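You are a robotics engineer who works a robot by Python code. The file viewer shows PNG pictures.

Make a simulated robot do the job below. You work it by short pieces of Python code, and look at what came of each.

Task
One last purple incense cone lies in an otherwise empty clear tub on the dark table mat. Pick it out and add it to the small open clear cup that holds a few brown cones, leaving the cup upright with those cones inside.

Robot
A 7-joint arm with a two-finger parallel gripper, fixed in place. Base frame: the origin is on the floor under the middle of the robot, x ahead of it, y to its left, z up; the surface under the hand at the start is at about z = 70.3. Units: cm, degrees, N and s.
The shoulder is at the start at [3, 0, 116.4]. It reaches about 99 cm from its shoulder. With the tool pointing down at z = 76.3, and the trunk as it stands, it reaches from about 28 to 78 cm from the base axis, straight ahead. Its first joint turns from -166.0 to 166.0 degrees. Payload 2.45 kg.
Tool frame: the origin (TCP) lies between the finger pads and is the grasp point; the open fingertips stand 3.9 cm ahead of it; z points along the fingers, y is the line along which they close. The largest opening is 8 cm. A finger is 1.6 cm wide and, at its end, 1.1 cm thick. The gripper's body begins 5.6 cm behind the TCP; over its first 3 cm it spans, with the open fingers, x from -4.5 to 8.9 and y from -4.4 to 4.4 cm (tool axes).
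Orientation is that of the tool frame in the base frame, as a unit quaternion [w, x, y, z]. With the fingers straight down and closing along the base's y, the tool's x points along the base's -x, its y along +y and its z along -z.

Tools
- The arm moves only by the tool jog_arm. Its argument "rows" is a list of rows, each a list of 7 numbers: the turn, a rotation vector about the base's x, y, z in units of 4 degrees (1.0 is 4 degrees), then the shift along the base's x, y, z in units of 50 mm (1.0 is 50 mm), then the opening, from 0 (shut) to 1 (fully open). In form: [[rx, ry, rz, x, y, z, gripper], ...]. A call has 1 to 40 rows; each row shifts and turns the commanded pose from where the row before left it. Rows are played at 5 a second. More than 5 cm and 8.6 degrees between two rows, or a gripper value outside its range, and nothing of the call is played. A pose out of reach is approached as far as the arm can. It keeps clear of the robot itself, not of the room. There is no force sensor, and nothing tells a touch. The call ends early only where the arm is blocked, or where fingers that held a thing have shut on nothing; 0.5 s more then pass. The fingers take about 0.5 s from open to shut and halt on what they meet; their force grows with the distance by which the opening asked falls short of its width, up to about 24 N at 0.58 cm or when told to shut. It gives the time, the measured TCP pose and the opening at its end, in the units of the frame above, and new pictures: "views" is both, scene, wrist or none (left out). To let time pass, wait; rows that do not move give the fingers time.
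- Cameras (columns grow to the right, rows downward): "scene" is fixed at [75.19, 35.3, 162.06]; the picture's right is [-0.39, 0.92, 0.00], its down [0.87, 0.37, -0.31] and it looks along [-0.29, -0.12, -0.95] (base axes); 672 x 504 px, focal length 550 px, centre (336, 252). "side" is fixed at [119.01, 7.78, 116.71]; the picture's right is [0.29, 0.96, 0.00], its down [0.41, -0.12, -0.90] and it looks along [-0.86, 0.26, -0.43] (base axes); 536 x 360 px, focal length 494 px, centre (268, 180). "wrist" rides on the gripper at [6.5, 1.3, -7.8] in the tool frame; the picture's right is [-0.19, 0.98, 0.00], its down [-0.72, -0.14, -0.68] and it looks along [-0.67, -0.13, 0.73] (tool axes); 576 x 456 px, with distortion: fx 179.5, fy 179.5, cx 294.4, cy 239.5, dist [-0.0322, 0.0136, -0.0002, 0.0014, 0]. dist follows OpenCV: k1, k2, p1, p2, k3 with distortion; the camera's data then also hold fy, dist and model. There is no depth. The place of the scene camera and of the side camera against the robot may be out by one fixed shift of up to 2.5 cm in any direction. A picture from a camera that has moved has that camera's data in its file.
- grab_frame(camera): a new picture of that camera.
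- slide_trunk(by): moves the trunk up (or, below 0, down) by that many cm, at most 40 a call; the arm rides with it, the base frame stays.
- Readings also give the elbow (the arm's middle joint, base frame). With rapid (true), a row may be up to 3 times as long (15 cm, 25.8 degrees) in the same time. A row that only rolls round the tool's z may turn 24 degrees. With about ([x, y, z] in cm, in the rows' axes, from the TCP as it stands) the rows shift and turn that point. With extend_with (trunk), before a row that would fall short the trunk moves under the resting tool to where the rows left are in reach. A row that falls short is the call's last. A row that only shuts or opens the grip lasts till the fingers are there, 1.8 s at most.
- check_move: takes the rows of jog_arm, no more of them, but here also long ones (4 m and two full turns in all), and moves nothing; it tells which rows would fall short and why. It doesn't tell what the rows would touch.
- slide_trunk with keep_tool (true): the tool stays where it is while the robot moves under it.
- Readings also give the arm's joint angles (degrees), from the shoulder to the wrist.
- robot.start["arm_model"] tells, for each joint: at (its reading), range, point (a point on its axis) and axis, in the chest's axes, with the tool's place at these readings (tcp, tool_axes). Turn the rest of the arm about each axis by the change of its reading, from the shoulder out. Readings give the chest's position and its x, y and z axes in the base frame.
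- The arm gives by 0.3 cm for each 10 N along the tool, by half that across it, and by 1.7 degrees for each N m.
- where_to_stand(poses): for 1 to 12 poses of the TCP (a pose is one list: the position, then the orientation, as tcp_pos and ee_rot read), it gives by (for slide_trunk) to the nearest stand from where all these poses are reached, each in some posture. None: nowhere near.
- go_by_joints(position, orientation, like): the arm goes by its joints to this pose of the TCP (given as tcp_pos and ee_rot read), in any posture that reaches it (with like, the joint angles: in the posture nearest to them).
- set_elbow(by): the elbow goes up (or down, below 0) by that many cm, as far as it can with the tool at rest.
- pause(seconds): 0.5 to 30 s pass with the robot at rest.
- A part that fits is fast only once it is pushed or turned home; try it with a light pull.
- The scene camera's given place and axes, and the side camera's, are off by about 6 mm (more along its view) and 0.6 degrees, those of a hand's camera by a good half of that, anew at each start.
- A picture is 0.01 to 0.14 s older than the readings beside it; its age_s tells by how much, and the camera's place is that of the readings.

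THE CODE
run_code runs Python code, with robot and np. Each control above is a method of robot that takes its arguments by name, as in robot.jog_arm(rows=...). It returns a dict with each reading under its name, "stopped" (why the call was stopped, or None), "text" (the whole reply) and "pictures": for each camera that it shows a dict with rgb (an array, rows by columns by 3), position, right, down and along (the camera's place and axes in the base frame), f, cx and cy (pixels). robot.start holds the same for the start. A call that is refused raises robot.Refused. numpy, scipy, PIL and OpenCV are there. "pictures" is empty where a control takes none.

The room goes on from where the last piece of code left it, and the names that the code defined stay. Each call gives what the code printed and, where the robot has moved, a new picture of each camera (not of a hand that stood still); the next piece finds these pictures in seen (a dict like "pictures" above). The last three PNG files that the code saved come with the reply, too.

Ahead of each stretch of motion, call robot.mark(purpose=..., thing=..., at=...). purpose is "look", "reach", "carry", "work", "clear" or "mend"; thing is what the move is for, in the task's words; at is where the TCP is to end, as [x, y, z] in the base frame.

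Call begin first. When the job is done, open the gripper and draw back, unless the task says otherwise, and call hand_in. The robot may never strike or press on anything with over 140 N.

Request:
begin()

```text
The code runs in /workdir/runs/start0.
time_s: 0.0
tcp_pos: [20.14, 35.67, 97.74]
ee_rot: [0.0, 0.0, 1.0, 0.0]
finger_gap: 8.01
joint angles: [-59.6, 26.3, 5.3, 131.2, -6.0, 22.7, 69.9]
elbow: [13.52, 18.74, 151.07]
trunk travel left (down, up): [-19.3, 34.7]
chest position: [-0.08, 0.08, 116.3]
chest axes: [[1.0, 0.0004, -0.0002], [-0.0004, 1.0, -0.0002], [0.0002, 0.0002, 1.0]]
at 0 s; pictures: scene, wrist, side
```

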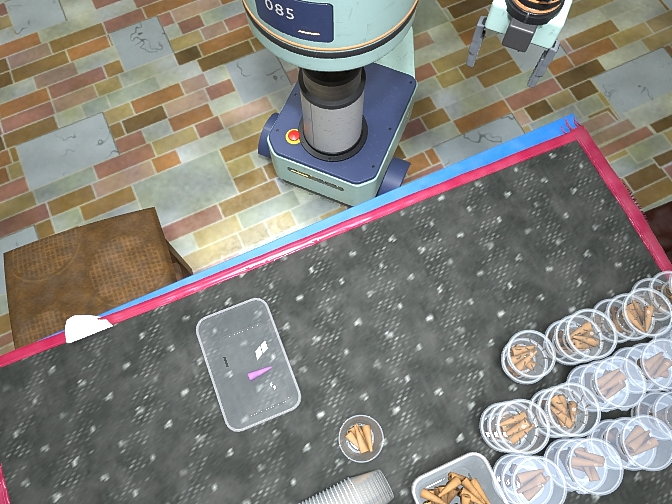

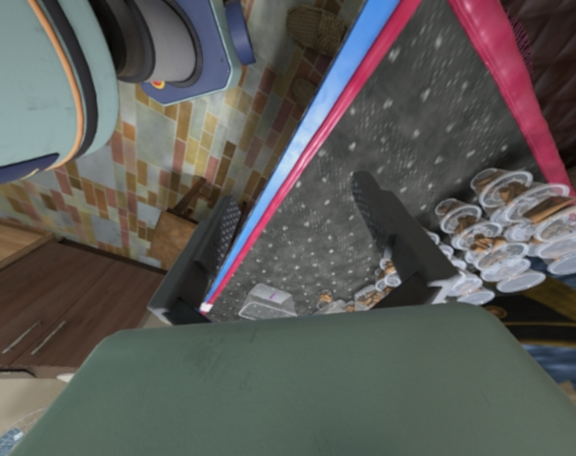

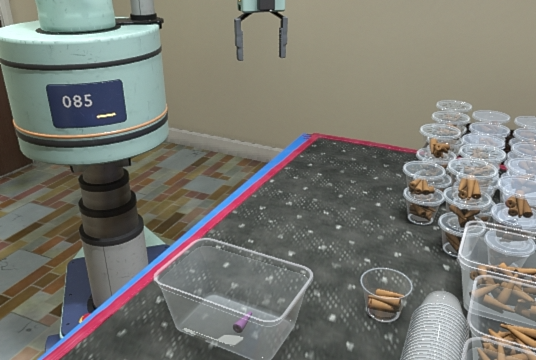

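```python
from PIL import Image
import cv2
S=robot.start
print(S.keys())
print(S['arm_model'])
P=S['pictures']
for k,v in P.items():
    print(k,{a:(b if a!='rgb' else b.shape) for a,b in v.items()})
def crop(p,box,s,name):
    im=Image.fromarray(p['rgb']).crop(box); im=im.resize((im.width*s,im.height*s),Image.BICUBIC); im.save(name)
crop(P['scene'],(180,280,400,480),5,'a.png')
crop(P['side'],(140,220,440,360),4,'b.png')
```

```text
dict_keys(['stopped', 'text', 'time_s', 'tcp_pos', 'ee_rot', 'finger_gap', 'joint angles', 'elbow', 'trunk travel left (down, up)', 'chest position', 'chest axes', 'pictures', 'arm_model'])
{'at': [-59.61, 26.28, 5.29, 131.21, -6.04, 22.72, 69.91], 'range': [[-164.0, 164.0], [-84.0, 118.0], [-147.0, 147.0], [2.0, 147.0], [-164.0, 164.0], [-115.0, 115.0], [-172.0, 172.0]], 'point': [[2.98, -0.02, -17.28], [2.97, -0.02, 0.03], [5.69, 4.63, 10.94], [13.52, 18.7, 34.66], [16.74, 26.31, 25.13], [20.12, 35.55, 1.65], [20.12, 35.55, -5.35]], 'axis': [[0.0002, 0.0002, -1.0], [-0.8626, 0.5058, -0.0001], [0.2237, 0.3817, 0.8968], [-0.9008, 0.4324, 0.0407], [0.1326, 0.363, -0.9223], [-0.9393, 0.3431, 0.0], [0.0001, 0.0003, -1.0]], 'slides': [False, False, False, False, False, False, False], 'tcp': [20.12, 35.56, -18.72], 'tool_axes': [[-1.0, -0.0005, -0.0001], [-0.0005, 1.0, 0.0003], [0.0001, 0.0003, -1.0]]}
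scene {'position': array([ 75.19,  35.3 , 162.06]), 'right': array([-0.388 ,  0.9217,  0.    ]), 'down': array([ 0.8749,  0.3683, -0.3146]), 'along': array([-0.29  , -0.1221, -0.9492]), 'f': 549.7, 'cx': 336.0, 'cy': 252.0, 'age_s': 0.106, 'rgb': (504, 672, 3)}
wrist {'position': array([ 13.84,  36.82, 105.58]), 'right': array([ 1.930e-01,  9.812e-01, -4.000e-04]), 'down': array([ 0.7185, -0.1411,  0.6811]), 'along': array([ 0.6682, -0.1317, -0.7322]), 'f': 179.5, 'cx': 294.4, 'cy': 239.5, 'fy': 179.5, 'dist': array([-0.0322,  0.0136, -0.0002,  0.0014,  0.    ]), 'model': 'radial', 'age_s': 0.044, 'rgb': (456, 576, 3)}
side {'position': array([119.01,   7.78, 116.71]), 'right': array([0.288 , 0.9576, 0.    ]), 'down': array([ 0.4136, -0.1244, -0.9019]), 'along': array([-0.8637,  0.2598, -0.4319]), 'f': 494.5, 'cx': 268.0, 'cy': 180.0, 'age_s': 0.065, 'rgb': (360, 536, 3)}
at 0 s; pictures: a.png, b.png
```

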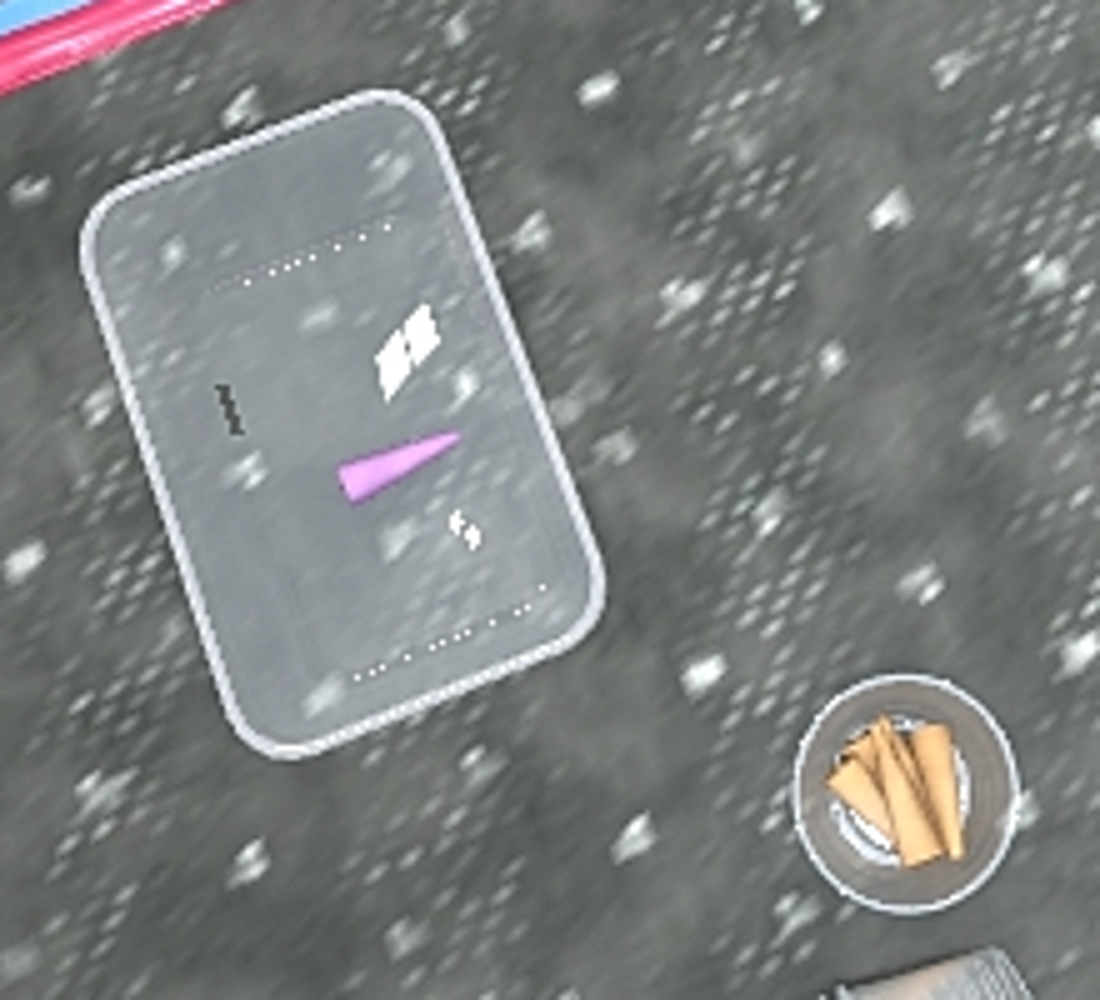

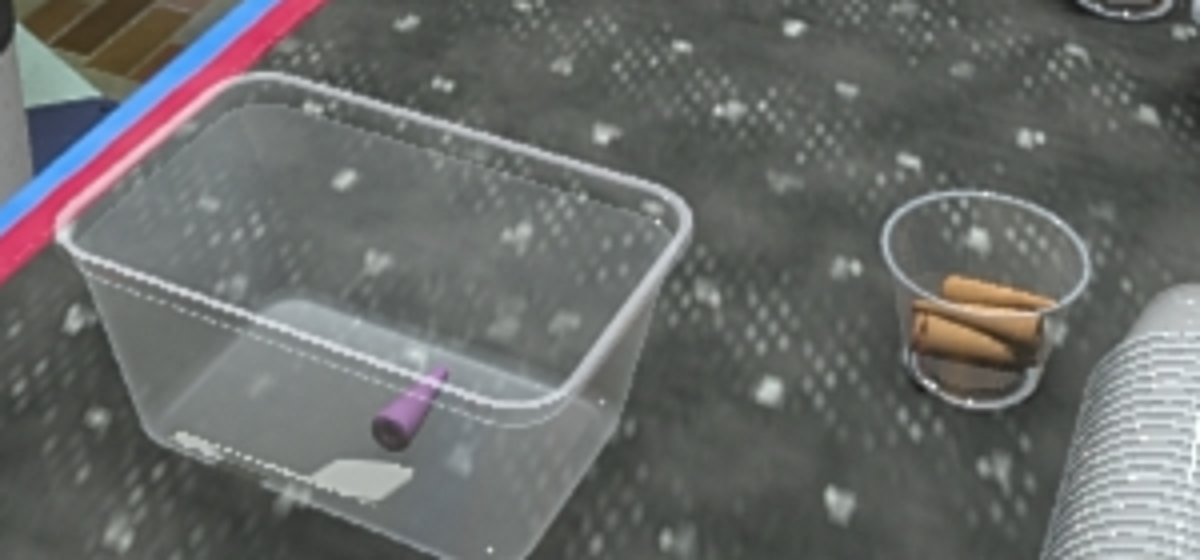

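```python
def ray(p,u,v):
    if 'dist' in p:
        K=np.array([[p['f'],0,p['cx']],[0,p['fy'],p['cy']],[0,0,1]])
        x,y=cv2.undistortPoints(np.array([[[u,v]]],float),K,np.array(p['dist']))[0,0]
    else: x,y=(u-p['cx'])/p['f'],(v-p['cy'])/p['f']
    d=p['right']*x+p['down']*y+p['along']; return np.array(p['position']),d/np.linalg.norm(d)
def onz(p,u,v,z):
    o,d=ray(p,u,v); return o+d*(z-o[2])/d[2]
def tri(*rs):
    A=sum(np.eye(3)-np.outer(d,d) for o,d in rs); b=sum((np.eye(3)-np.outer(d,d))@o for o,d in rs)
    X=np.linalg.solve(A,b); return X,[float(np.linalg.norm(np.cross(X-o,d))) for o,d in rs]
def proj(p,X):
    q=np.array(X,float)-p['position']; c=np.array([q@p['right'],q@p['down'],q@p['along']])
    if 'dist' in p:
        K=np.array([[p['f'],0,p['cx']],[0,p['fy'],p['cy']],[0,0,1]])
        return cv2.projectPoints(c[None],np.zeros(3),np.zeros(3),K,np.array(p['dist']))[0][0,0]
    return np.array([p['cx']+p['f']*c[0]/c[2],p['cy']+p['f']*c[1]/c[2]])
np.set_printoptions(precision=2,suppress=True)
sc=lambda x,y:(180+x/5,280+y/5); sd=lambda x,y:(140+x/4,220+y/4)
for n,a,b in [('base',(348,484),(391,432)),('tip',(459,437),(444,371)),('cuprim',(907,794),(986,252)),('tubcorner far+y',(412,100),(262,76)),('c2',(590,625),(683,205)),('c3',(255,745),(542,405)),('c4',(95,215),(64,230))]:
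    print(n,*tri(ray(P['scene'],*sc(*a)),ray(P['side'],*sd(*b))))
for n,a in [('base',(348,484)),('tip',(459,437))]: print(onz(P['scene'],*sc(*a),71))
for s in(-1,1):
    X=np.array(S['tcp_pos'])+[0,s*4.5,-3.9]
    print(proj(P['scene'],X),proj(P['side'],X),proj(P['wrist'],X))
crop(P['scene'],(450,0,590,100),8,'a.png')
crop(P['side'],(210,0,320,80),8,'b.png')
crop(P['wrist'],(130,140,470,340),4,'c.png')
```

```text
base [72.27 18.62 73.04] [0.7263996547554531, 0.7263996547554488]
tip [69.51 21.13 72.58] [0.7839794540864704, 0.7839794540864602]
cuprim [73.9  38.28 76.89] [0.8304009975144894, 0.8304009975144869]
tubcorner far+y [61.39 16.76 79.9 ] [0.6074386497133782, 0.6074386497133831]
c2 [73.25 27.93 80.42] [0.8968295570177319, 0.8968295570177355]
c3 [80.11 20.84 80.26] [0.512733656586518, 0.5127336565865138]
c4 [68.37  9.45 79.98] [0.6138185389183805, 0.6138185389183832]
[72.48 18.94 71.  ]
[69.72 21.63 71.  ]
[454.79  61.  ] [238.35  66.92] [237.45 204.27]
[513.33  81.12] [280.12  64.13] [359.53 182.58]
at 0 s; pictures: a.png, b.png, c.png
```

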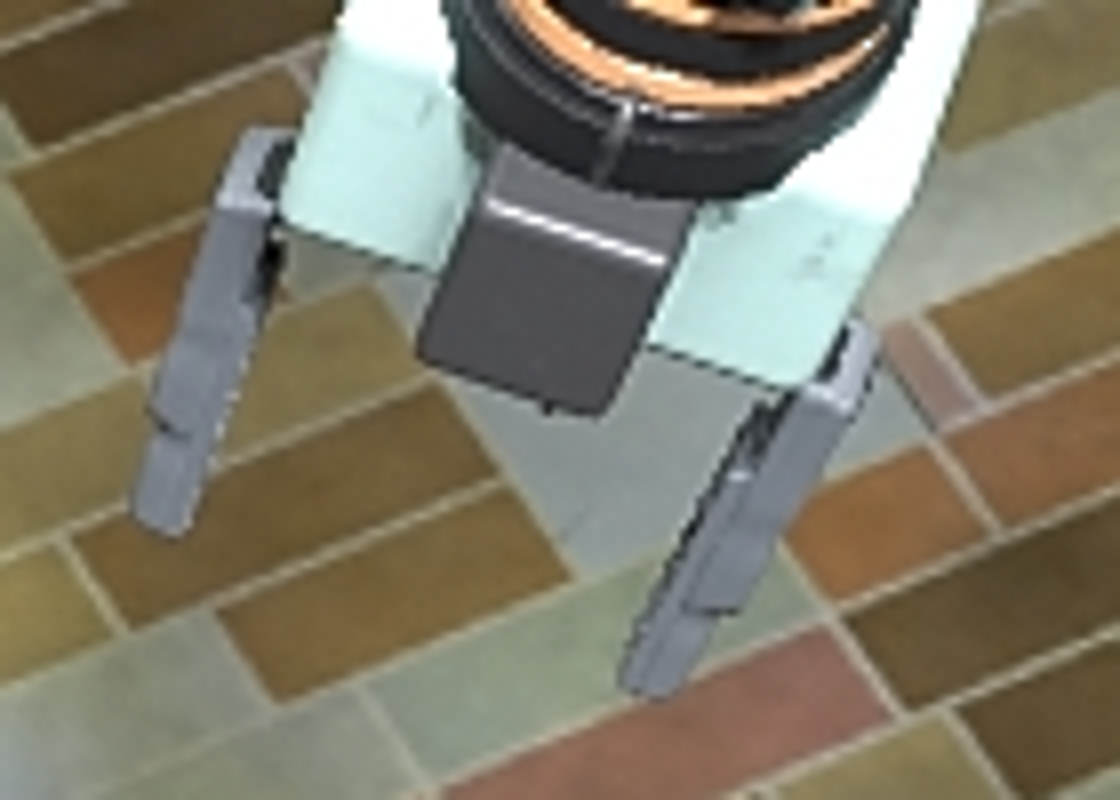

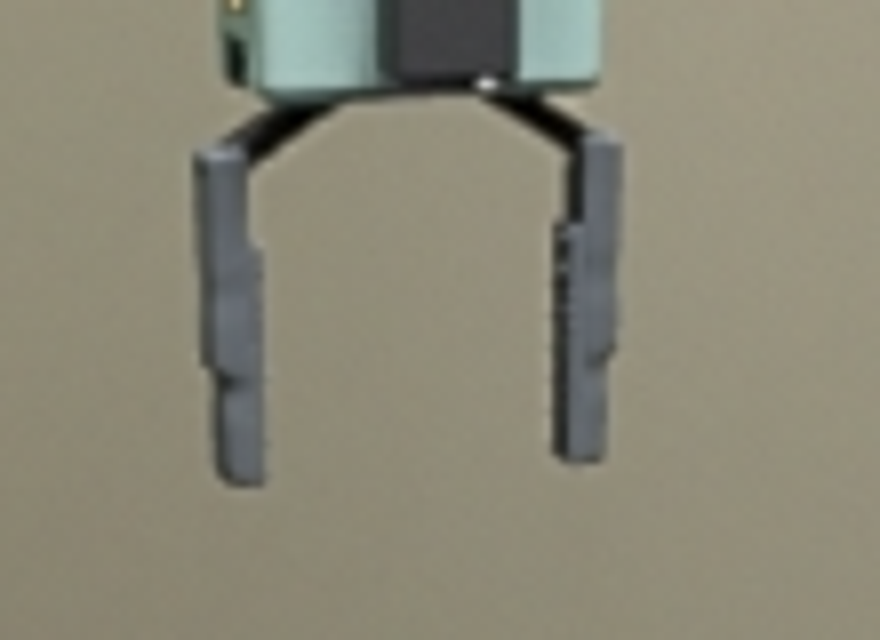

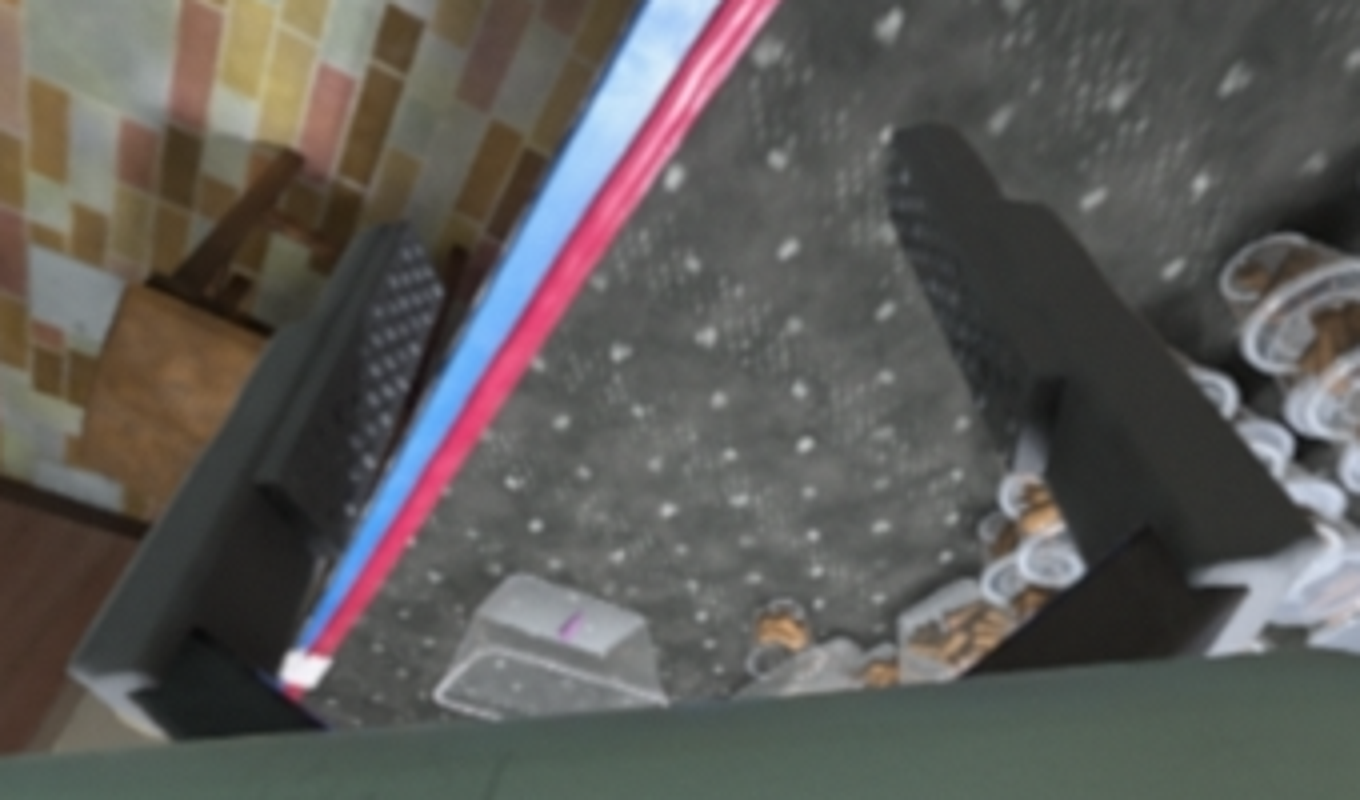

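```python
from scipy.spatial.transform import Rotation as Rot
for s,a,b in[(-1,(470,65.5),(240,60.5)),(1,(531,85.5),(282.3,57.5))]:
    X,e=tri(ray(P['scene'],*a),ray(P['side'],*b)); print(X-(np.array(S['tcp_pos'])+[0,s*4.55,-3.9]),e)
print('wrist cone',onz(P['wrist'],130+571/4,140+626/4,71), 'cup',onz(P['wrist'],130+783/4,140+628/4,72))
print('edge',[onz(P['scene'],*a,70.3) for a in[(200,272),(340,212),(570,115)]])
def quat(R):
    q=R.as_quat(); return [q[3],q[0],q[1],q[2]]
def RQ(q): return Rot.from_quat([q[1],q[2],q[3],q[0]])
R0=RQ([0,0,1,0]); Rg=Rot.from_euler('z',-45,degrees=True)*R0
poses=[[71.5,17.8,76]+quat(Rg),[71.5,17.8,88]+quat(Rg),[74.2,35.8,88]+quat(Rg),[74.2,35.8,79]+quat(Rg)]
print(robot.where_to_stand(poses=poses)['text'])
print(robot.where_to_stand(poses=poses[:2])['text'])
print(robot.check_move(rows=[[0,0,-45/4,(71.5-20.14)/5,(17.8-35.67)/5,(88-97.74)/5,0.4],[0,0,0,0,0,-12/5,.4],[0,0,0,0,0,12/5,.4],[0,0,0,2.7/5,18/5,0,.4],[0,0,0,0,0,-9/5,.4]])['text'])
```

```text
[0.18 1.42 1.  ] [1.039354497340754, 1.0393544973407538]
[0.1  1.47 1.1 ] [1.0472089243727696, 1.0472089243727607]
wrist cone [72.52 16.97 71.  ] cup [74.88 36.48 72.  ]
edge [array([59.7 ,  3.14, 70.3 ]), array([39.88, 21.21, 70.3 ]), array([ 4.25, 54.11, 70.3 ])]
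by: None
by: -10.0
would fall short: row 4, 5 (row 4: the arm is stretched; short by 2.5 cm and 0.0 degrees; no clear posture reaches the last pose from here; it does with the tool turned by [21.0, -21.0, 0.0] degrees about the base axes; with extend_with the robot looks for a place from which the rows are in reach)
at 0 s; pictures: scene, wrist, side
```

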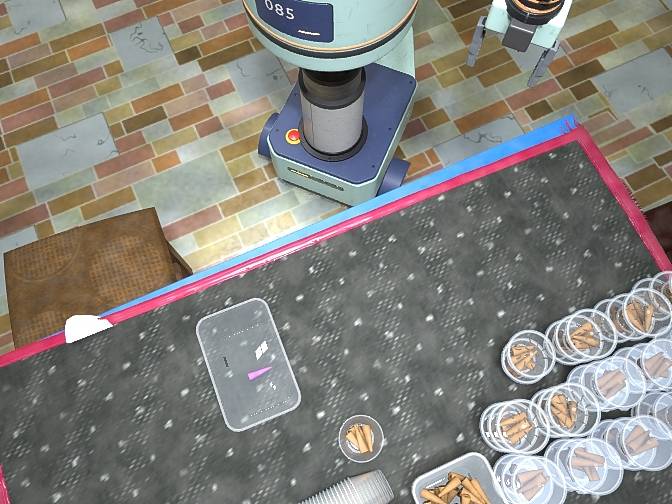

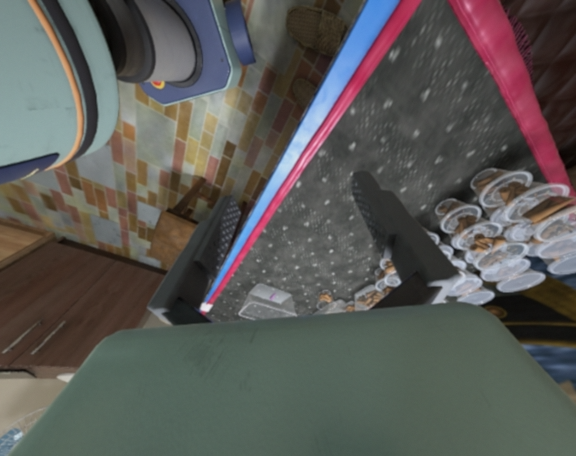

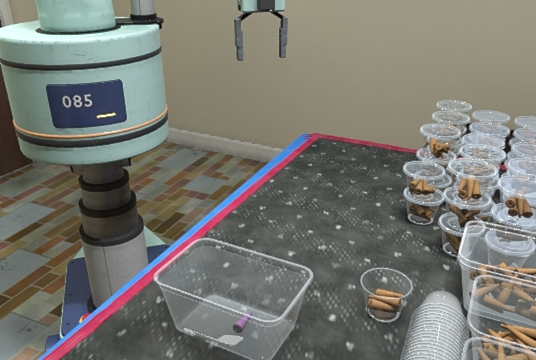

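```python
def rowto(p0,Ra,p1,Rb,g):
    rv=(Rb*Ra.inv()).as_rotvec(degrees=True)
    return list(rv/4)+list((np.array(p1,float)-np.array(p0,float))/5)+[g]
rad=np.array([71.2,36,0]);rad/=np.linalg.norm(rad); ax=np.array([rad[1],-rad[0],0])
for t in(6,10,14,18,22):
    Rc=Rot.from_rotvec(ax*t,degrees=True)*Rg
    way=[(S['tcp_pos'],R0),([71.5,17.8,88],Rg),([71.5,17.8,75.5],Rg),([71.5,17.8,87],Rg),([73,35.5,86],Rc),([73,35.5,78.5],Rc)]
    rows=[rowto(*way[i],*way[i+1],.4) for i in range(len(way)-1)]
    print(t,Rc.apply([0,0,1]),robot.check_move(rows=rows)['text'],robot.where_to_stand(poses=[list(p)+quat(R) for p,R in way[1:]])['text'])
```

```text
6 [ 0.09  0.05 -0.99] every row is in reach by: None
10 [ 0.15  0.08 -0.98] every row is in reach by: None
14 [ 0.22  0.11 -0.97] every row is in reach by: -10.0
18 [ 0.28  0.14 -0.95] every row is in reach by: -10.0
22 [ 0.33  0.17 -0.93] every row is in reach by: -10.0
at 0 s; pictures: scene, wrist, side
```

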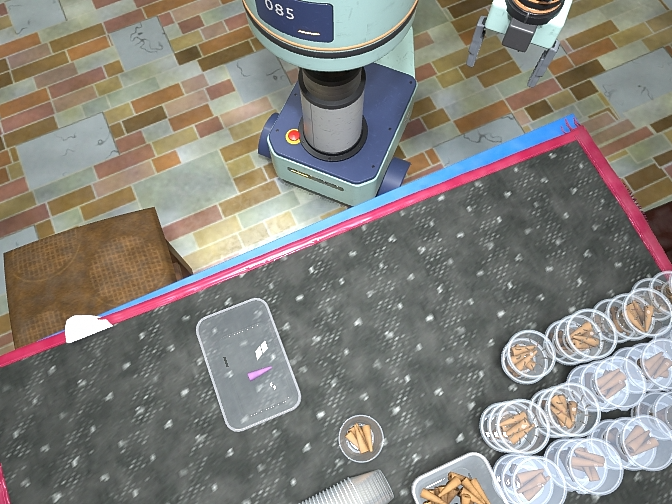

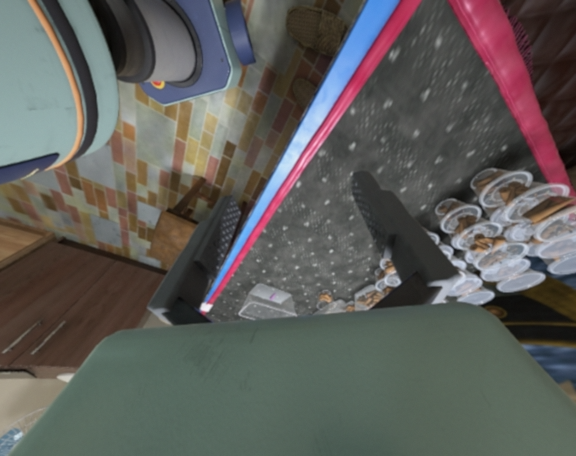

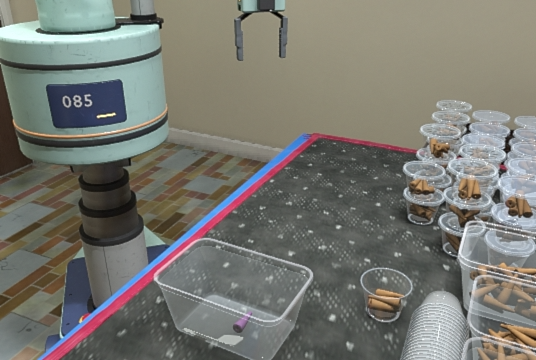

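```python
cur={'p':np.array(S['tcp_pos'],float),'R':R0,'g':1.0}
def line(p1,R1,g1,n):
    p0,Ra,g0=cur['p'],cur['R'],cur['g']; p1=np.array(p1,float)
    rv=(R1*Ra.inv()).as_rotvec(degrees=True)
    t=np.linspace(0,1,n+1); s=3*t**2-2*t**3
    rows=[list(rv*(s[i+1]-s[i])/4)+list((p1-p0)*(s[i+1]-s[i])/5)+[float(g0+(g1-g0)*s[i+1])] for i in range(n)]
    cur.update(p=p1,R=R1,g=g1)
    return [[float(x) for x in r] for r in rows]
robot.mark(purpose='reach',thing='purple incense cone',at=[71.6,17.7,87])
r1=robot.jog_arm(rows=line([71.6,17.7,87],Rg,0.38,20),views='both')
print(r1['text'])
```

```text
time_s: 5.2
tcp_pos: [71.76, 17.59, 86.89]
ee_rot: [-0.001, 0.38, 0.925, 0.001]
finger_gap: 3.01
joint angles: [-15.3, 68.7, -2.2, 59.6, 2.9, 51.8, 57.5]
elbow: [40.78, 10.09, 127.35]
joints allow a turn about the tool's z of: [130.0, -260.0]
trunk travel left (down, up): [-19.3, 34.7]
chest position: [-0.03, 0.01, 116.48]
chest axes: [[1.0, 0.0007, -0.0004], [-0.0007, 1.0, -0.0001], [0.0004, 0.0001, 1.0]]
at 5 s; pictures: scene, wrist, side
```

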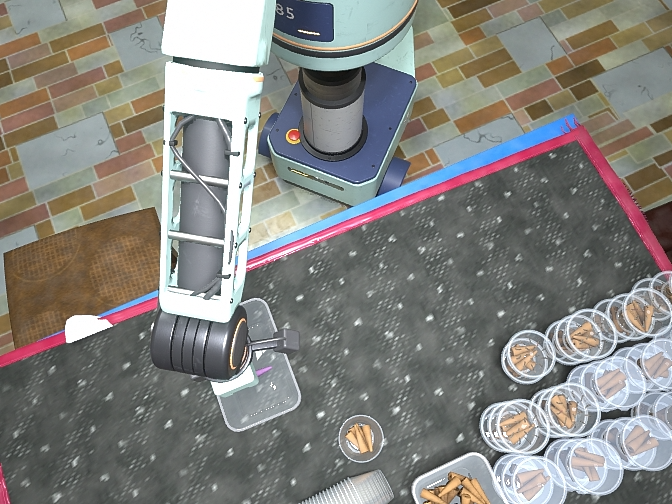

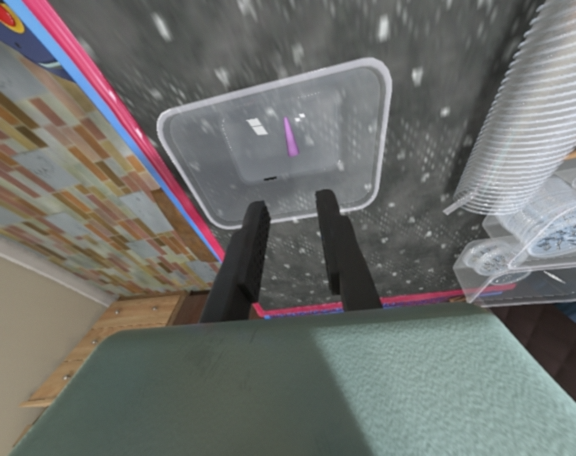

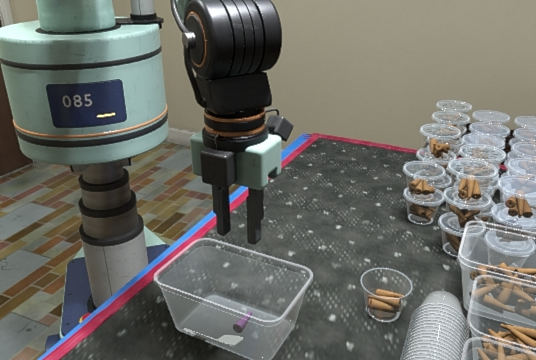

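```python
P1=dict(seen)
w=P1['wrist'];print({a:b for a,b in w.items() if a!='rgb'})
crop(w,(230,100,360,240),8,'a.png')
crop(P1['side'],(180,160,300,350),6,'b.png')
crop(w,(140,40,410,250),4,'c.png')
```

```text
{'position': array([68.27, 23.13, 94.8 ]), 'right': array([ 0.83,  0.56, -0.  ]), 'down': array([ 0.41, -0.61,  0.68]), 'along': array([ 0.38, -0.56, -0.73]), 'f': 179.5, 'cx': 294.4, 'cy': 239.5, 'fy': 179.5, 'dist': array([-0.03,  0.01, -0.  ,  0.  ,  0.  ]), 'model': 'radial', 'age_s': 0.036}
at 5 s; pictures: a.png, b.png, c.png
```

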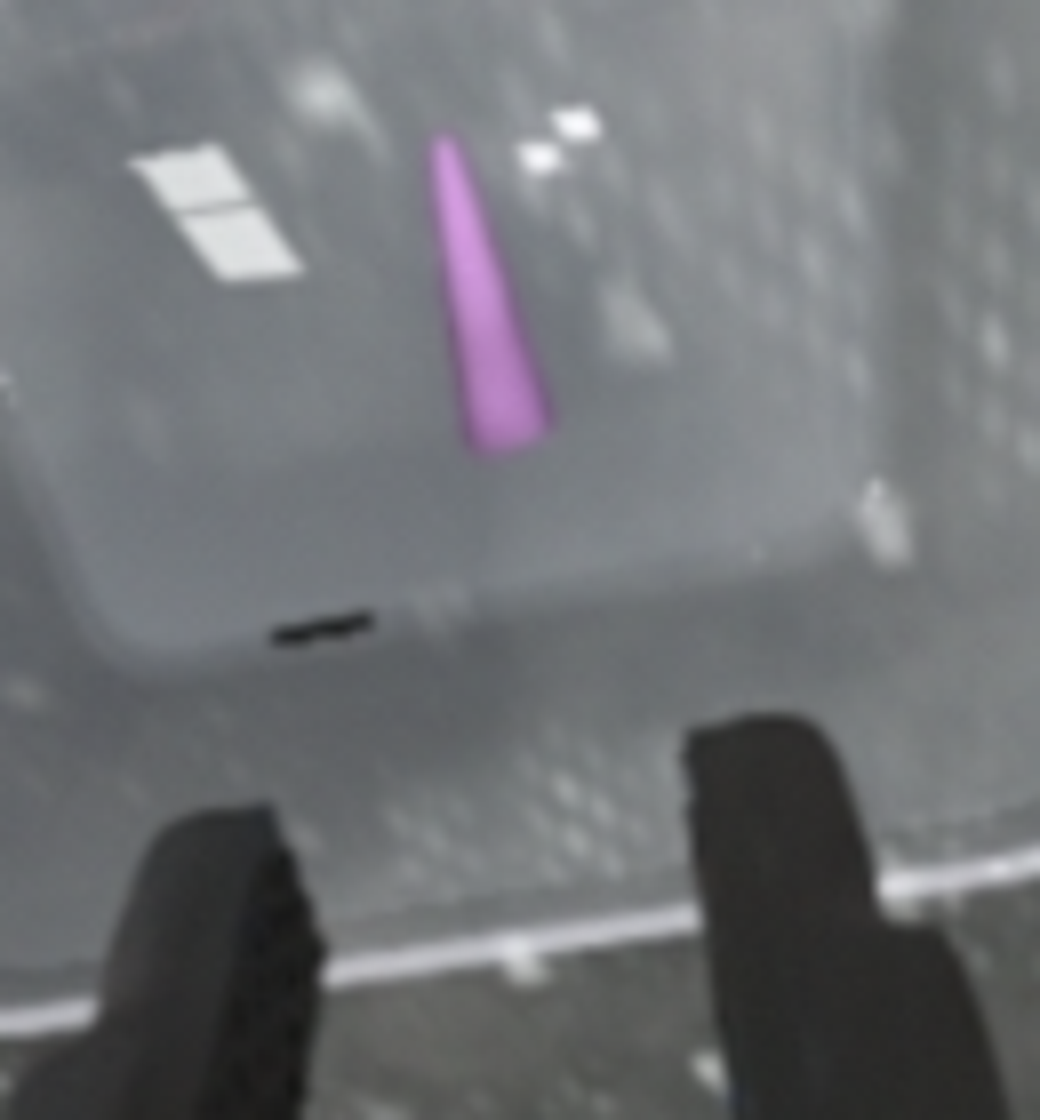

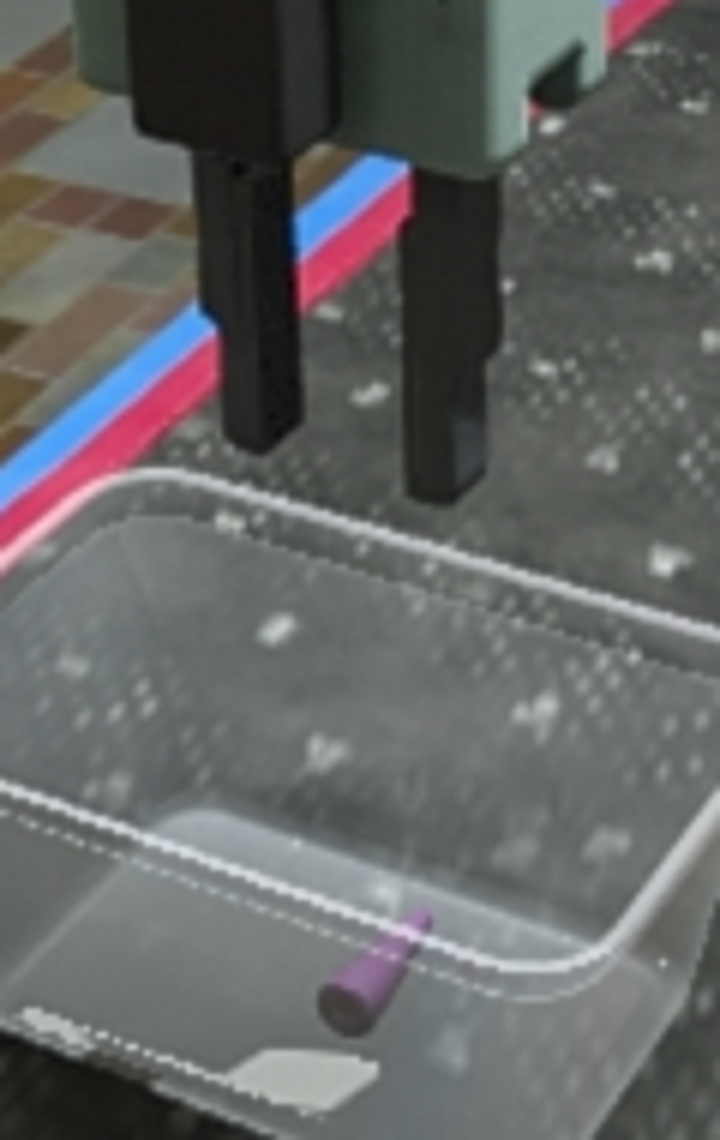

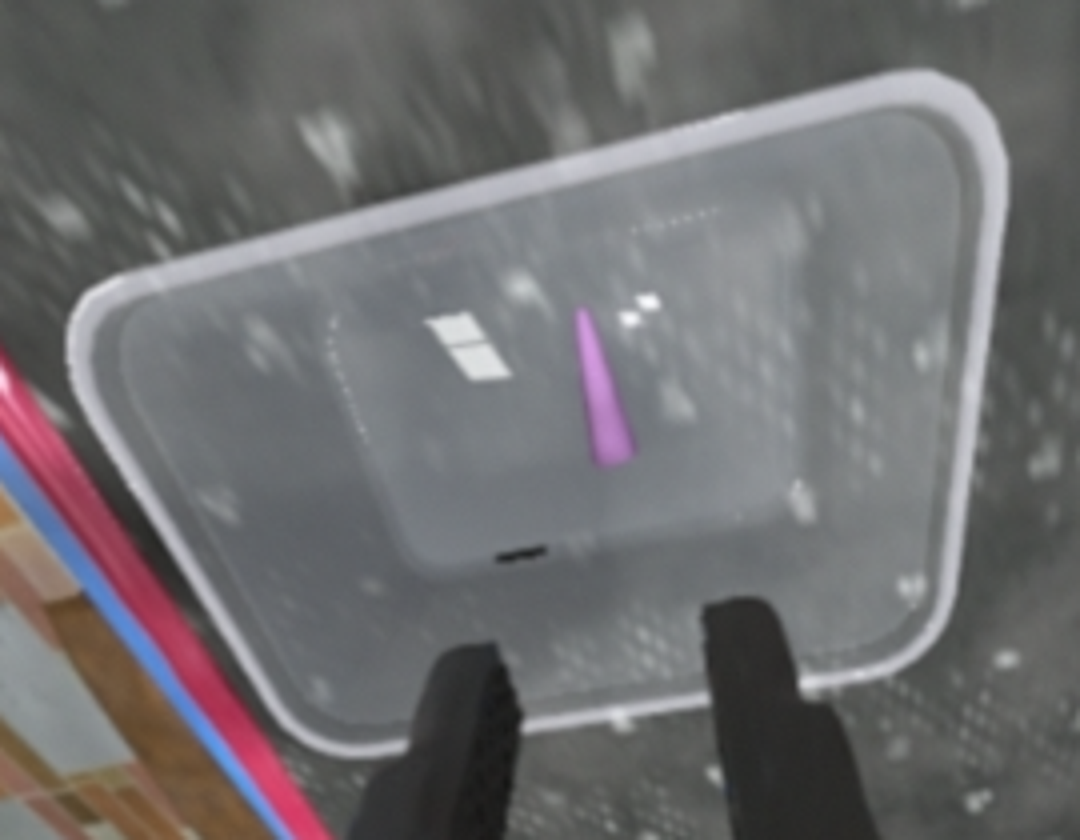

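```python
def projN(p,X):
    q=X-p['position']; c=np.stack([q@p['right'],q@p['down'],q@p['along']],-1)
    x=c[...,0]/c[...,2];y=c[...,1]/c[...,2]
    if 'dist' in p:
        k1,k2,p1,p2,k3=p['dist'];r2=x*x+y*y;k=1+k1*r2+k2*r2**2
        x,y=x*k+2*p1*x*y+p2*(r2+2*x*x),y*k+p1*(r2+2*y*y)+2*p2*x*y
    u=np.stack([p['cx']+p['f']*x,p['cy']+p['f']*y],-1); u[c[...,2]<=0]=-1e4
    return u
xs=np.arange(40,95,0.1);ys=np.arange(-5,55,0.1)
G=np.stack(list(np.meshgrid(xs,ys,indexing='ij'))+[np.full((len(xs),len(ys)),70.3)],-1)
def ortho(p):
    u=projN(p,G).astype(np.float32)-0.5; return cv2.remap(p['rgb'],u[...,0],u[...,1],cv2.INTER_CUBIC)
O=[ortho(p) for p in(P['scene'],P['side'],P['wrist'],P1['wrist'])]
Image.fromarray(np.vstack([np.hstack(O[:2]),np.hstack(O[2:])])).save('a.png')
for z in(70.8,71.1,71.4): print(onz(w,230+511/8,100+438/8,z),onz(w,230+445/8,100+133/8,z-.4))
```

```text
[72.37 16.89 70.8 ] [69.31 19.7  70.4 ]
[72.32 16.96 71.1 ] [69.3  19.75 70.7 ]
[72.26 17.04 71.4 ] [69.29 19.79 71.  ]
at 5 s; pictures: a.png
```

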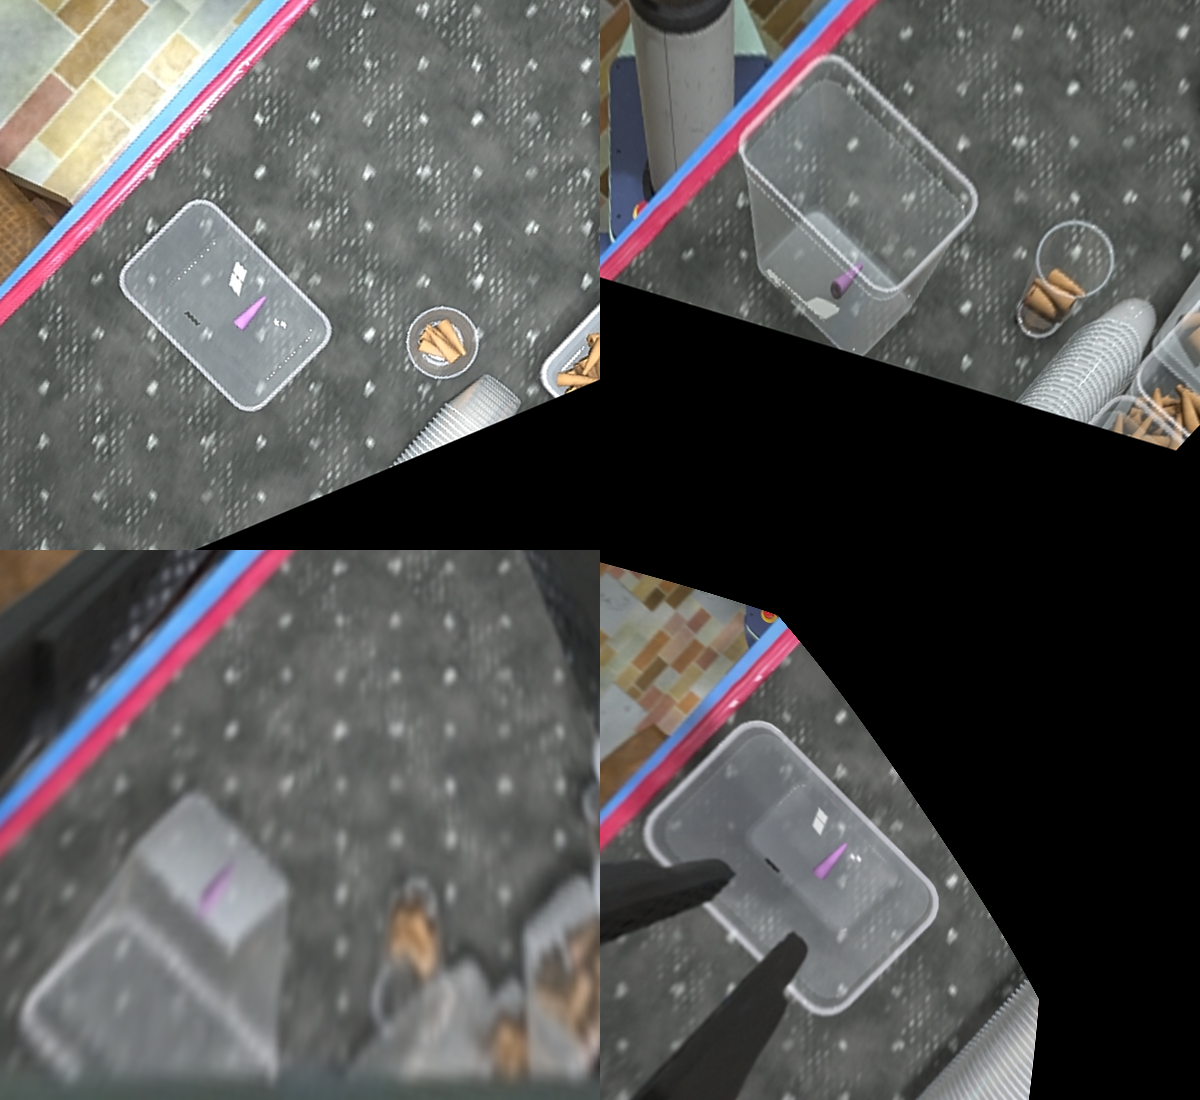

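```python
from scipy.optimize import least_squares
from scipy.ndimage import gaussian_filter, maximum_filter
xs=np.arange(10,105,0.1);ys=np.arange(-20,65,0.1)
G=np.stack(list(np.meshgrid(xs,ys,indexing='ij'))+[np.full((len(xs),len(ys)),70.3)],-1)
def bp(im):
    g=im.astype(np.float32).mean(2); return gaussian_filter(g,2.5)-gaussian_filter(g,14)
cams=[P['scene'],P['side'],P['wrist'],P1['wrist']]
O=[ortho(p) for p in cams];B=[bp(o) for o in O]
pk=np.argwhere((B[0]==maximum_filter(B[0],25))&(B[0]>18))
def W(i,j): return np.array([xs[0]+i*.1,ys[0]+j*.1,70.3])
def match(k,i,j,e,h=24,s=16):
    i2,j2=i+e[0],j+e[1]
    if min(i,j,i2-s,j2-s)<h or max(i,i2+s)+h>=len(xs) or max(j,j2+s)+h>=len(ys): return
    pa=O[0][i-h:i+h+1,j-h:j+h+1].astype(float)
    if pa.min()<20 or pa.mean()>118 or (pa.max(2)-pa.min(2)).max()>40: return
    c=cv2.matchTemplate(B[k][i2-h-s:i2+h+s+1,j2-h-s:j2+h+s+1],B[0][i-h:i+h+1,j-h:j+h+1],cv2.TM_CCOEFF_NORMED)
    a,b=np.unravel_index(c.argmax(),c.shape)
    if c.max()<0.8 or min(a,b)==0 or max(a,b)==2*s: return
    da=.5*(c[a-1,b]-c[a+1,b])/(c[a-1,b]-2*c[a,b]+c[a+1,b]);db=.5*(c[a,b-1]-c[a,b+1])/(c[a,b-1]-2*c[a,b]+c[a,b+1])
    return W(i2-s+a+da,j2-s+b+db)
obs=[];pts=[]
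for i,j in pk:
    X=W(i,j)
    ms=[(k,match(k,i,j,e)) for k,e in[(1,(int(-32-(75-X[0])*0.7),0)),(2,(0,-25)),(3,(-4,-19))]]
    ms=[(k,m) for k,m in ms if m is not None]
    if ms:
        n=len(pts);pts.append(X[:2]);obs.append((0,n,proj(cams[0],X)))
        for k,m in ms: obs.append((k,n,proj(cams[k],m)))
        print(X[:2],[(k,(m-X)[:2]) for k,m in ms])
print([sum(o[0]==k for o in obs) for k in range(4)])
```

```text
[19.3 59.1] [(2, array([ 0.5 , -2.69]))]
[19.5 53.3] [(2, array([ 0.51, -2.7 ]))]
[21.8 50.4] [(2, array([ 0.49, -2.72]))]
[24.7 58.9] [(2, array([ 0.56, -2.67]))]
[24.8 48.1] [(2, array([ 0.53, -2.71]))]
[24.8 53.4] [(2, array([ 0.54, -2.7 ]))]
[26.5 53.4] [(2, array([ 0.55, -2.71]))]
[30.2 59. ] [(2, array([ 0.61, -2.66]))]
[30.3 42.5] [(2, array([ 0.54, -2.74]))]
[30.3 53.5] [(2, array([ 0.54, -2.69]))]
[31.9 60.5] [(2, array([ 0.61, -2.67]))]
[32.6 45.7] [(2, array([ 0.49, -2.81]))]
[35.4 48.2] [(2, array([ 0.74, -2.86]))]
[35.6 37.2] [(2, array([ 0.58, -2.76]))]
[35.6 58.9] [(2, array([ 0.62, -2.7 ]))]
[35.7 42.6] [(2, array([ 0.56, -2.74]))]
[38.  39.6] [(2, array([ 0.6 , -2.76]))]
[40.8 37.4] [(2, array([ 0.65, -2.77]))]
[41.  42.6] [(2, array([ 0.62, -2.74]))]
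[41.  48.1] [(2, array([ 0.69, -2.77]))]
[41.2 31.6] [(2, array([ 0.65, -2.85]))]
[43.2 31. ] [(2, array([ 0.68, -2.85]))]
[43.4 41.8] [(2, array([ 0.65, -2.75]))]
[46.3 26.4] [(2, array([ 0.68, -2.85]))]
[46.3 37.3] [(2, array([ 0.68, -2.78]))]
[46.4 31.8] [(2, array([ 0.64, -2.82]))]
[46.4 48.2] [(2, array([ 0.64, -2.72]))]
[46.5 42.6] [(2, array([ 0.68, -2.73]))]
[48.  45.8] [(2, array([ 0.64, -2.72]))]
[51.7 26.5] [(2, array([ 0.74, -2.84]))]
[51.7 48.2] [(2, array([ 0.67, -2.71]))]
[51.7 53.4] [(2, array([ 0.75, -2.46]))]
[51.8 20.8] [(2, array([ 0.71, -2.89]))]
[51.9 37.3] [(2, array([ 0.68, -2.76]))]
[51.9 42.7] [(2, array([ 0.68, -2.72]))]
[54.2 24. ] [(2, array([ 0.75, -2.86]))]
[54.4 48. ] [(1, array([-3.14, -0.29])), (2, array([ 0.68, -2.71]))]
[57.2 15.6] [(2, array([ 0.82, -2.98]))]
[57.2 21. ] [(2, array([ 0.79, -2.88]))]
[57.2 24.8] [(2, array([ 0.73, -2.83]))]
[57.3 48. ] [(1, array([-3.09, -0.26])), (2, array([ 0.73, -2.7 ]))]
[57.3 53.6] [(1, array([-3.22, -0.14])), (2, array([ 0.7, -2.7]))]
[58.2 51.9] [(1, array([-3.15, -0.16])), (2, array([ 0.75, -2.67]))]
[60.5 52.6] [(1, array([-3.15, -0.07])), (2, array([ 0.69, -2.6 ]))]
[62.5 37.3] [(1, array([-2.93, -0.39])), (2, array([ 0.82, -2.77]))]
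[62.6 31.9] [(2, array([ 0.78, -2.78]))]
[62.7 42.7] [(1, array([-3.1 , -0.27])), (2, array([ 0.82, -2.71]))]
[62.7 48.1] [(1, array([-3.04, -0.18])), (2, array([ 0.79, -2.7 ]))]
[62.7 53.7] [(1, array([-2.97,  0.2 ])), (2, array([ 1.04, -2.48]))]
[68.  48.2] [(2, array([ 0.78, -2.72]))]
[68.1 37.5] [(2, array([ 0.85, -2.72]))]
[68.1 53.6] [(1, array([-3.04, -0.13]))]
[73.4 -0.7] [(2, array([ 1.01, -3.12]))]
[78.7 -6. ] [(2, array([ 1.46, -2.85]))]
[78.7 31.9] [(2, array([ 0.84, -2.79]))]
[81.9  4.8] [(3, array([-0.14, -2.1 ]))]
[84.  -5.8] [(2, array([ 0.99, -3.19])), (3, array([-0.07, -2.28]))]
[84.1 -0.7] [(3, array([-0.12, -2.19]))]
[84.1  5. ] [(3, array([-0.14, -2.12]))]
[84.1 10.2] [(2, array([ 0.92, -2.91]))]
[85.  29.5] [(3, array([-0.2 , -1.81]))]
[88.  -3.8] [(3, array([-0.05, -2.21]))]
[ 89.4 -11.4] [(3, array([-0.02, -2.32]))]
[89.5 -0.6] [(3, array([-0.03, -2.22]))]
[89.6 -6.2] [(3, array([-0.02, -2.28]))]
[92.7 -3. ] [(3, array([-0.07, -2.22]))]
[94.9 -6.1] [(3, array([-0. , -2.2]))]
[67, 10, 56, 11]
at 5 s; pictures: none, as the robot has not moved
```

```python
def match(k,i,j,e,h=14,s=8):
    i2,j2=i+e[0],j+e[1]
    if min(i,j,i2-s,j2-s)<h or max(i,i2+s)+h>=len(xs) or max(j,j2+s)+h>=len(ys): return
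    for pa in(O[0][i-h:i+h+1,j-h:j+h+1].astype(float),O[k][i2-h:i2+h+1,j2-h:j2+h+1].astype(float)):
        if pa.min()<20 or pa.mean()>150 or (pa.max(2)-pa.min(2)).max()>40: return
    c=cv2.matchTemplate(B[k][i2-h-s:i2+h+s+1,j2-h-s:j2+h+s+1],B[0][i-h:i+h+1,j-h:j+h+1],cv2.TM_CCOEFF_NORMED)
    a,b=np.unravel_index(c.argmax(),c.shape)
    if c.max()<0.85 or min(a,b)==0 or max(a,b)==2*s: return
    da=.5*(c[a-1,b]-c[a+1,b])/(c[a-1,b]-2*c[a,b]+c[a+1,b]);db=.5*(c[a,b-1]-c[a,b+1])/(c[a,b-1]-2*c[a,b]+c[a,b+1])
    return W(i2-s+a+da,j2-s+b+db)
obs=[];pts=[]
for i,j in pk:
    X=W(i,j)
    ms=[(k,match(k,i,j,e)) for k,e in[(1,(-29,-5)),(2,(7,-28)),(3,(-2,-20))]]
    ms=[(k,m) for k,m in ms if m is not None]
    if ms:
        n=len(pts);pts.append(X[:2]);obs.append((0,n,proj(cams[0],X)))
        for k,m in ms: obs.append((k,n,proj(cams[k],m)))
print([sum(o[0]==k for o in obs) for k in range(4)])
def adj(p,d,local=False):
    q=dict(p);M=np.stack([p['right'],p['down'],p['along']],1)
    M2=M@Rot.from_rotvec(d[3:6],degrees=True).as_matrix()
    q['position']=p['position']+(M@d[:3] if local else d[:3]); q['right'],q['down'],q['along']=M2.T; return q
def toolpt(r,v): return np.array(r['tcp_pos'])+RQ(r['ee_rot']).apply(v)
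cone_obs=[(0,0,sc(348,484)),(0,1,sc(459,437)),(1,0,sd(391,432)),(1,1,sd(444,371)),(3,0,(230+511/8,100+438/8)),(3,1,(230+445/8,100+133/8))]
def mk(x): return [adj(cams[0],x[0:6]),adj(cams[1],x[6:12])]+[adj(adj(c,x[12:18],True),x[29+6*i:35+6*i]) for i,c in enumerate(cams[2:])]
def res(x):
    C=mk(x);n0=29+6*(len(cams)-2);Xs=np.c_[x[n0:].reshape(-1,2),np.full(len(pts),x[21])];r=[]
    for k in range(len(cams)):
        o=[a for a in obs if a[0]==k]
        r+=list(((projN(C[k],Xs[[a[1] for a in o]])-np.array([a[2] for a in o]))/0.35).ravel())
    for k,n,u in cone_obs: r+=list((proj(C[k],x[23+3*n:26+3*n])-u)/0.6)
    for s,a,b in[(-1,(470,65.),(240,60.3)),(1,(531,85.),(282.5,57.3))]:
        X=toolpt(S,[0,s*4.6,3.9]); r+=list((proj(C[0],X)-a)/1.5)+list((proj(C[1],X)-b)/.8)
    for s,b in[(-1,(180+262/6,160+436/6)),(1,(180+446/6,160+487/6))]:
        X=toolpt(r1,[0,s*2.1,x[22]]); r+=list((proj(C[1],X)-b)/1.)
    r+=list((x[0:3]-x[18:21])/.6)+list(x[3:6]/.5)+list((x[6:9]-x[18:21])/.6)+list(x[9:12]/.5)+list(x[12:15]/.3)+list(x[15:18]/.3)+list(x[18:21]/1.5)+[(x[21]-70.3)/.5]
    r+=list((x[29:n0].reshape(-1,6)/[.07,.07,.07,.15,.15,.15]).ravel())
    return np.array(r)
x0=np.r_[np.zeros(21),70.3,4.5,72.3,17,71,69.3,19.7,70.7,np.zeros(12),np.ravel(pts)]
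sol=least_squares(res,x0,loss='soft_l1');x=sol.x
sd_=np.sqrt(np.diag(np.linalg.inv(sol.jac.T@sol.jac)))
for n,s in[('scene',slice(0,6)),('side',slice(6,12)),('wrist',slice(12,18)),('shift',slice(18,21)),('z,tip',slice(21,23)),('cone',slice(23,29)),('noise',slice(29,41))]: print(n,x[s],sd_[s])
print(np.sqrt(np.mean(sol.fun**2)),sol.fun[2*len(obs):2*len(obs)+24])
C=mk(x)
for n,a,b in [('cuprim',(907,794),(986,252)),('c1',(412,100),(262,76)),('c2',(590,625),(683,205)),('c3',(255,745),(542,405)),('c4',(95,215),(64,230))]:
    print(n,*tri(ray(C[0],*sc(*a)),ray(C[1],*sd(*b))))
```

```text
[101, 66, 74, 20]
scene [-0.08 -1.71 -1.18  0.27 -0.34 -0.2 ] [0.32 0.33 0.25 0.21 0.16 0.12]
side [ 0.75 -1.15 -1.19  0.07  0.17  0.24] [0.29 0.19 0.18 0.05 0.12 0.08]
wrist [ 0.08 -0.03  0.45 -0.04  0.19 -0.09] [0.14 0.19 0.14 0.13 0.16 0.14]
shift [ 0.3  -1.33 -1.11] [0.58 0.52 0.46]
z,tip [70.74  2.14] [0.16 0.2 ]
cone [72.41 16.98 71.77 69.55 19.55 71.21] [0.2  0.12 0.19 0.2  0.11 0.19]
noise [-0.03  0.05 -0.03  0.06  0.03 -0.05 -0.01 -0.08  0.02 -0.07  0.01  0.02] [0.07 0.09 0.07 0.12 0.13 0.12 0.07 0.11 0.06 0.13 0.13 0.12]
0.3418827612093841 [-0.7   0.74  0.21 -0.12 -0.18 -0.19  0.73  0.09 -0.19 -0.59 -0.36  0.39
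  0.52 -1.43  0.41  0.57  0.61 -0.77  0.28  0.79 -0.72 -0.16 -0.35  0.19]
cuprim [74.01 36.74 75.47] [0.021042180672495803, 0.02104218067249452]
c1 [61.43 15.17 78.7 ] [0.14195192881161675, 0.14195192881161686]
c2 [73.33 26.38 79.06] [0.1359815899566152, 0.13598158995661647]
c3 [80.2  19.27 78.88] [0.19575168745448326, 0.19575168745447571]
c4 [68.38  7.83 78.73] [0.07585056906501371, 0.07585056906500709]
at 5 s; pictures: none, as the robot has not moved
```

```python
def tipcorners(c,r,ul,ur):
    g=r['finger_gap']
    f=lambda v:np.r_[proj(c,toolpt(r,[v[0],v[2]-g/2,v[1]]))-ul,proj(c,toolpt(r,[v[0],v[2]+g/2,v[1]]))-ur]
    s=least_squares(f,[.8,3,0]);return s.x,s.fun
for cc in(cams,C):
    print(tipcorners(cc[2],S,(232,195.5),(353.3,172.5)))
    print(tipcorners(cc[3],r1,(263.9,200.6),(315.6,191.6)))
def crop2(p,box,s,gam=.6):
    im=Image.fromarray((255*(p['rgb']/255.)**gam).astype(np.uint8)).crop(box); return np.array(im.resize((im.width*s,im.height*s),Image.BICUBIC))
Image.fromarray(np.vstack([crop2(P['wrist'],(140,160,470,330),4),crop2(w,(140,160,470,330),4)])).save('a.png')
Image.fromarray(crop2(P1['side'],(180,110,300,260),7,.5)).save('b.png')
```

```text
(array([ 1.2 ,  3.03, -0.16]), array([-0.04, -0.23,  0.04,  0.21]))
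(array([1.43, 1.26, 0.19]), array([ 0.01,  0.08, -0.01, -0.08]))
(array([ 0.92,  3.41, -0.04]), array([-0.08, -0.45,  0.07,  0.41]))
(array([1.05, 1.59, 0.18]), array([ 0.  ,  0.03, -0.  , -0.02]))
at 5 s; pictures: a.png, b.png
```

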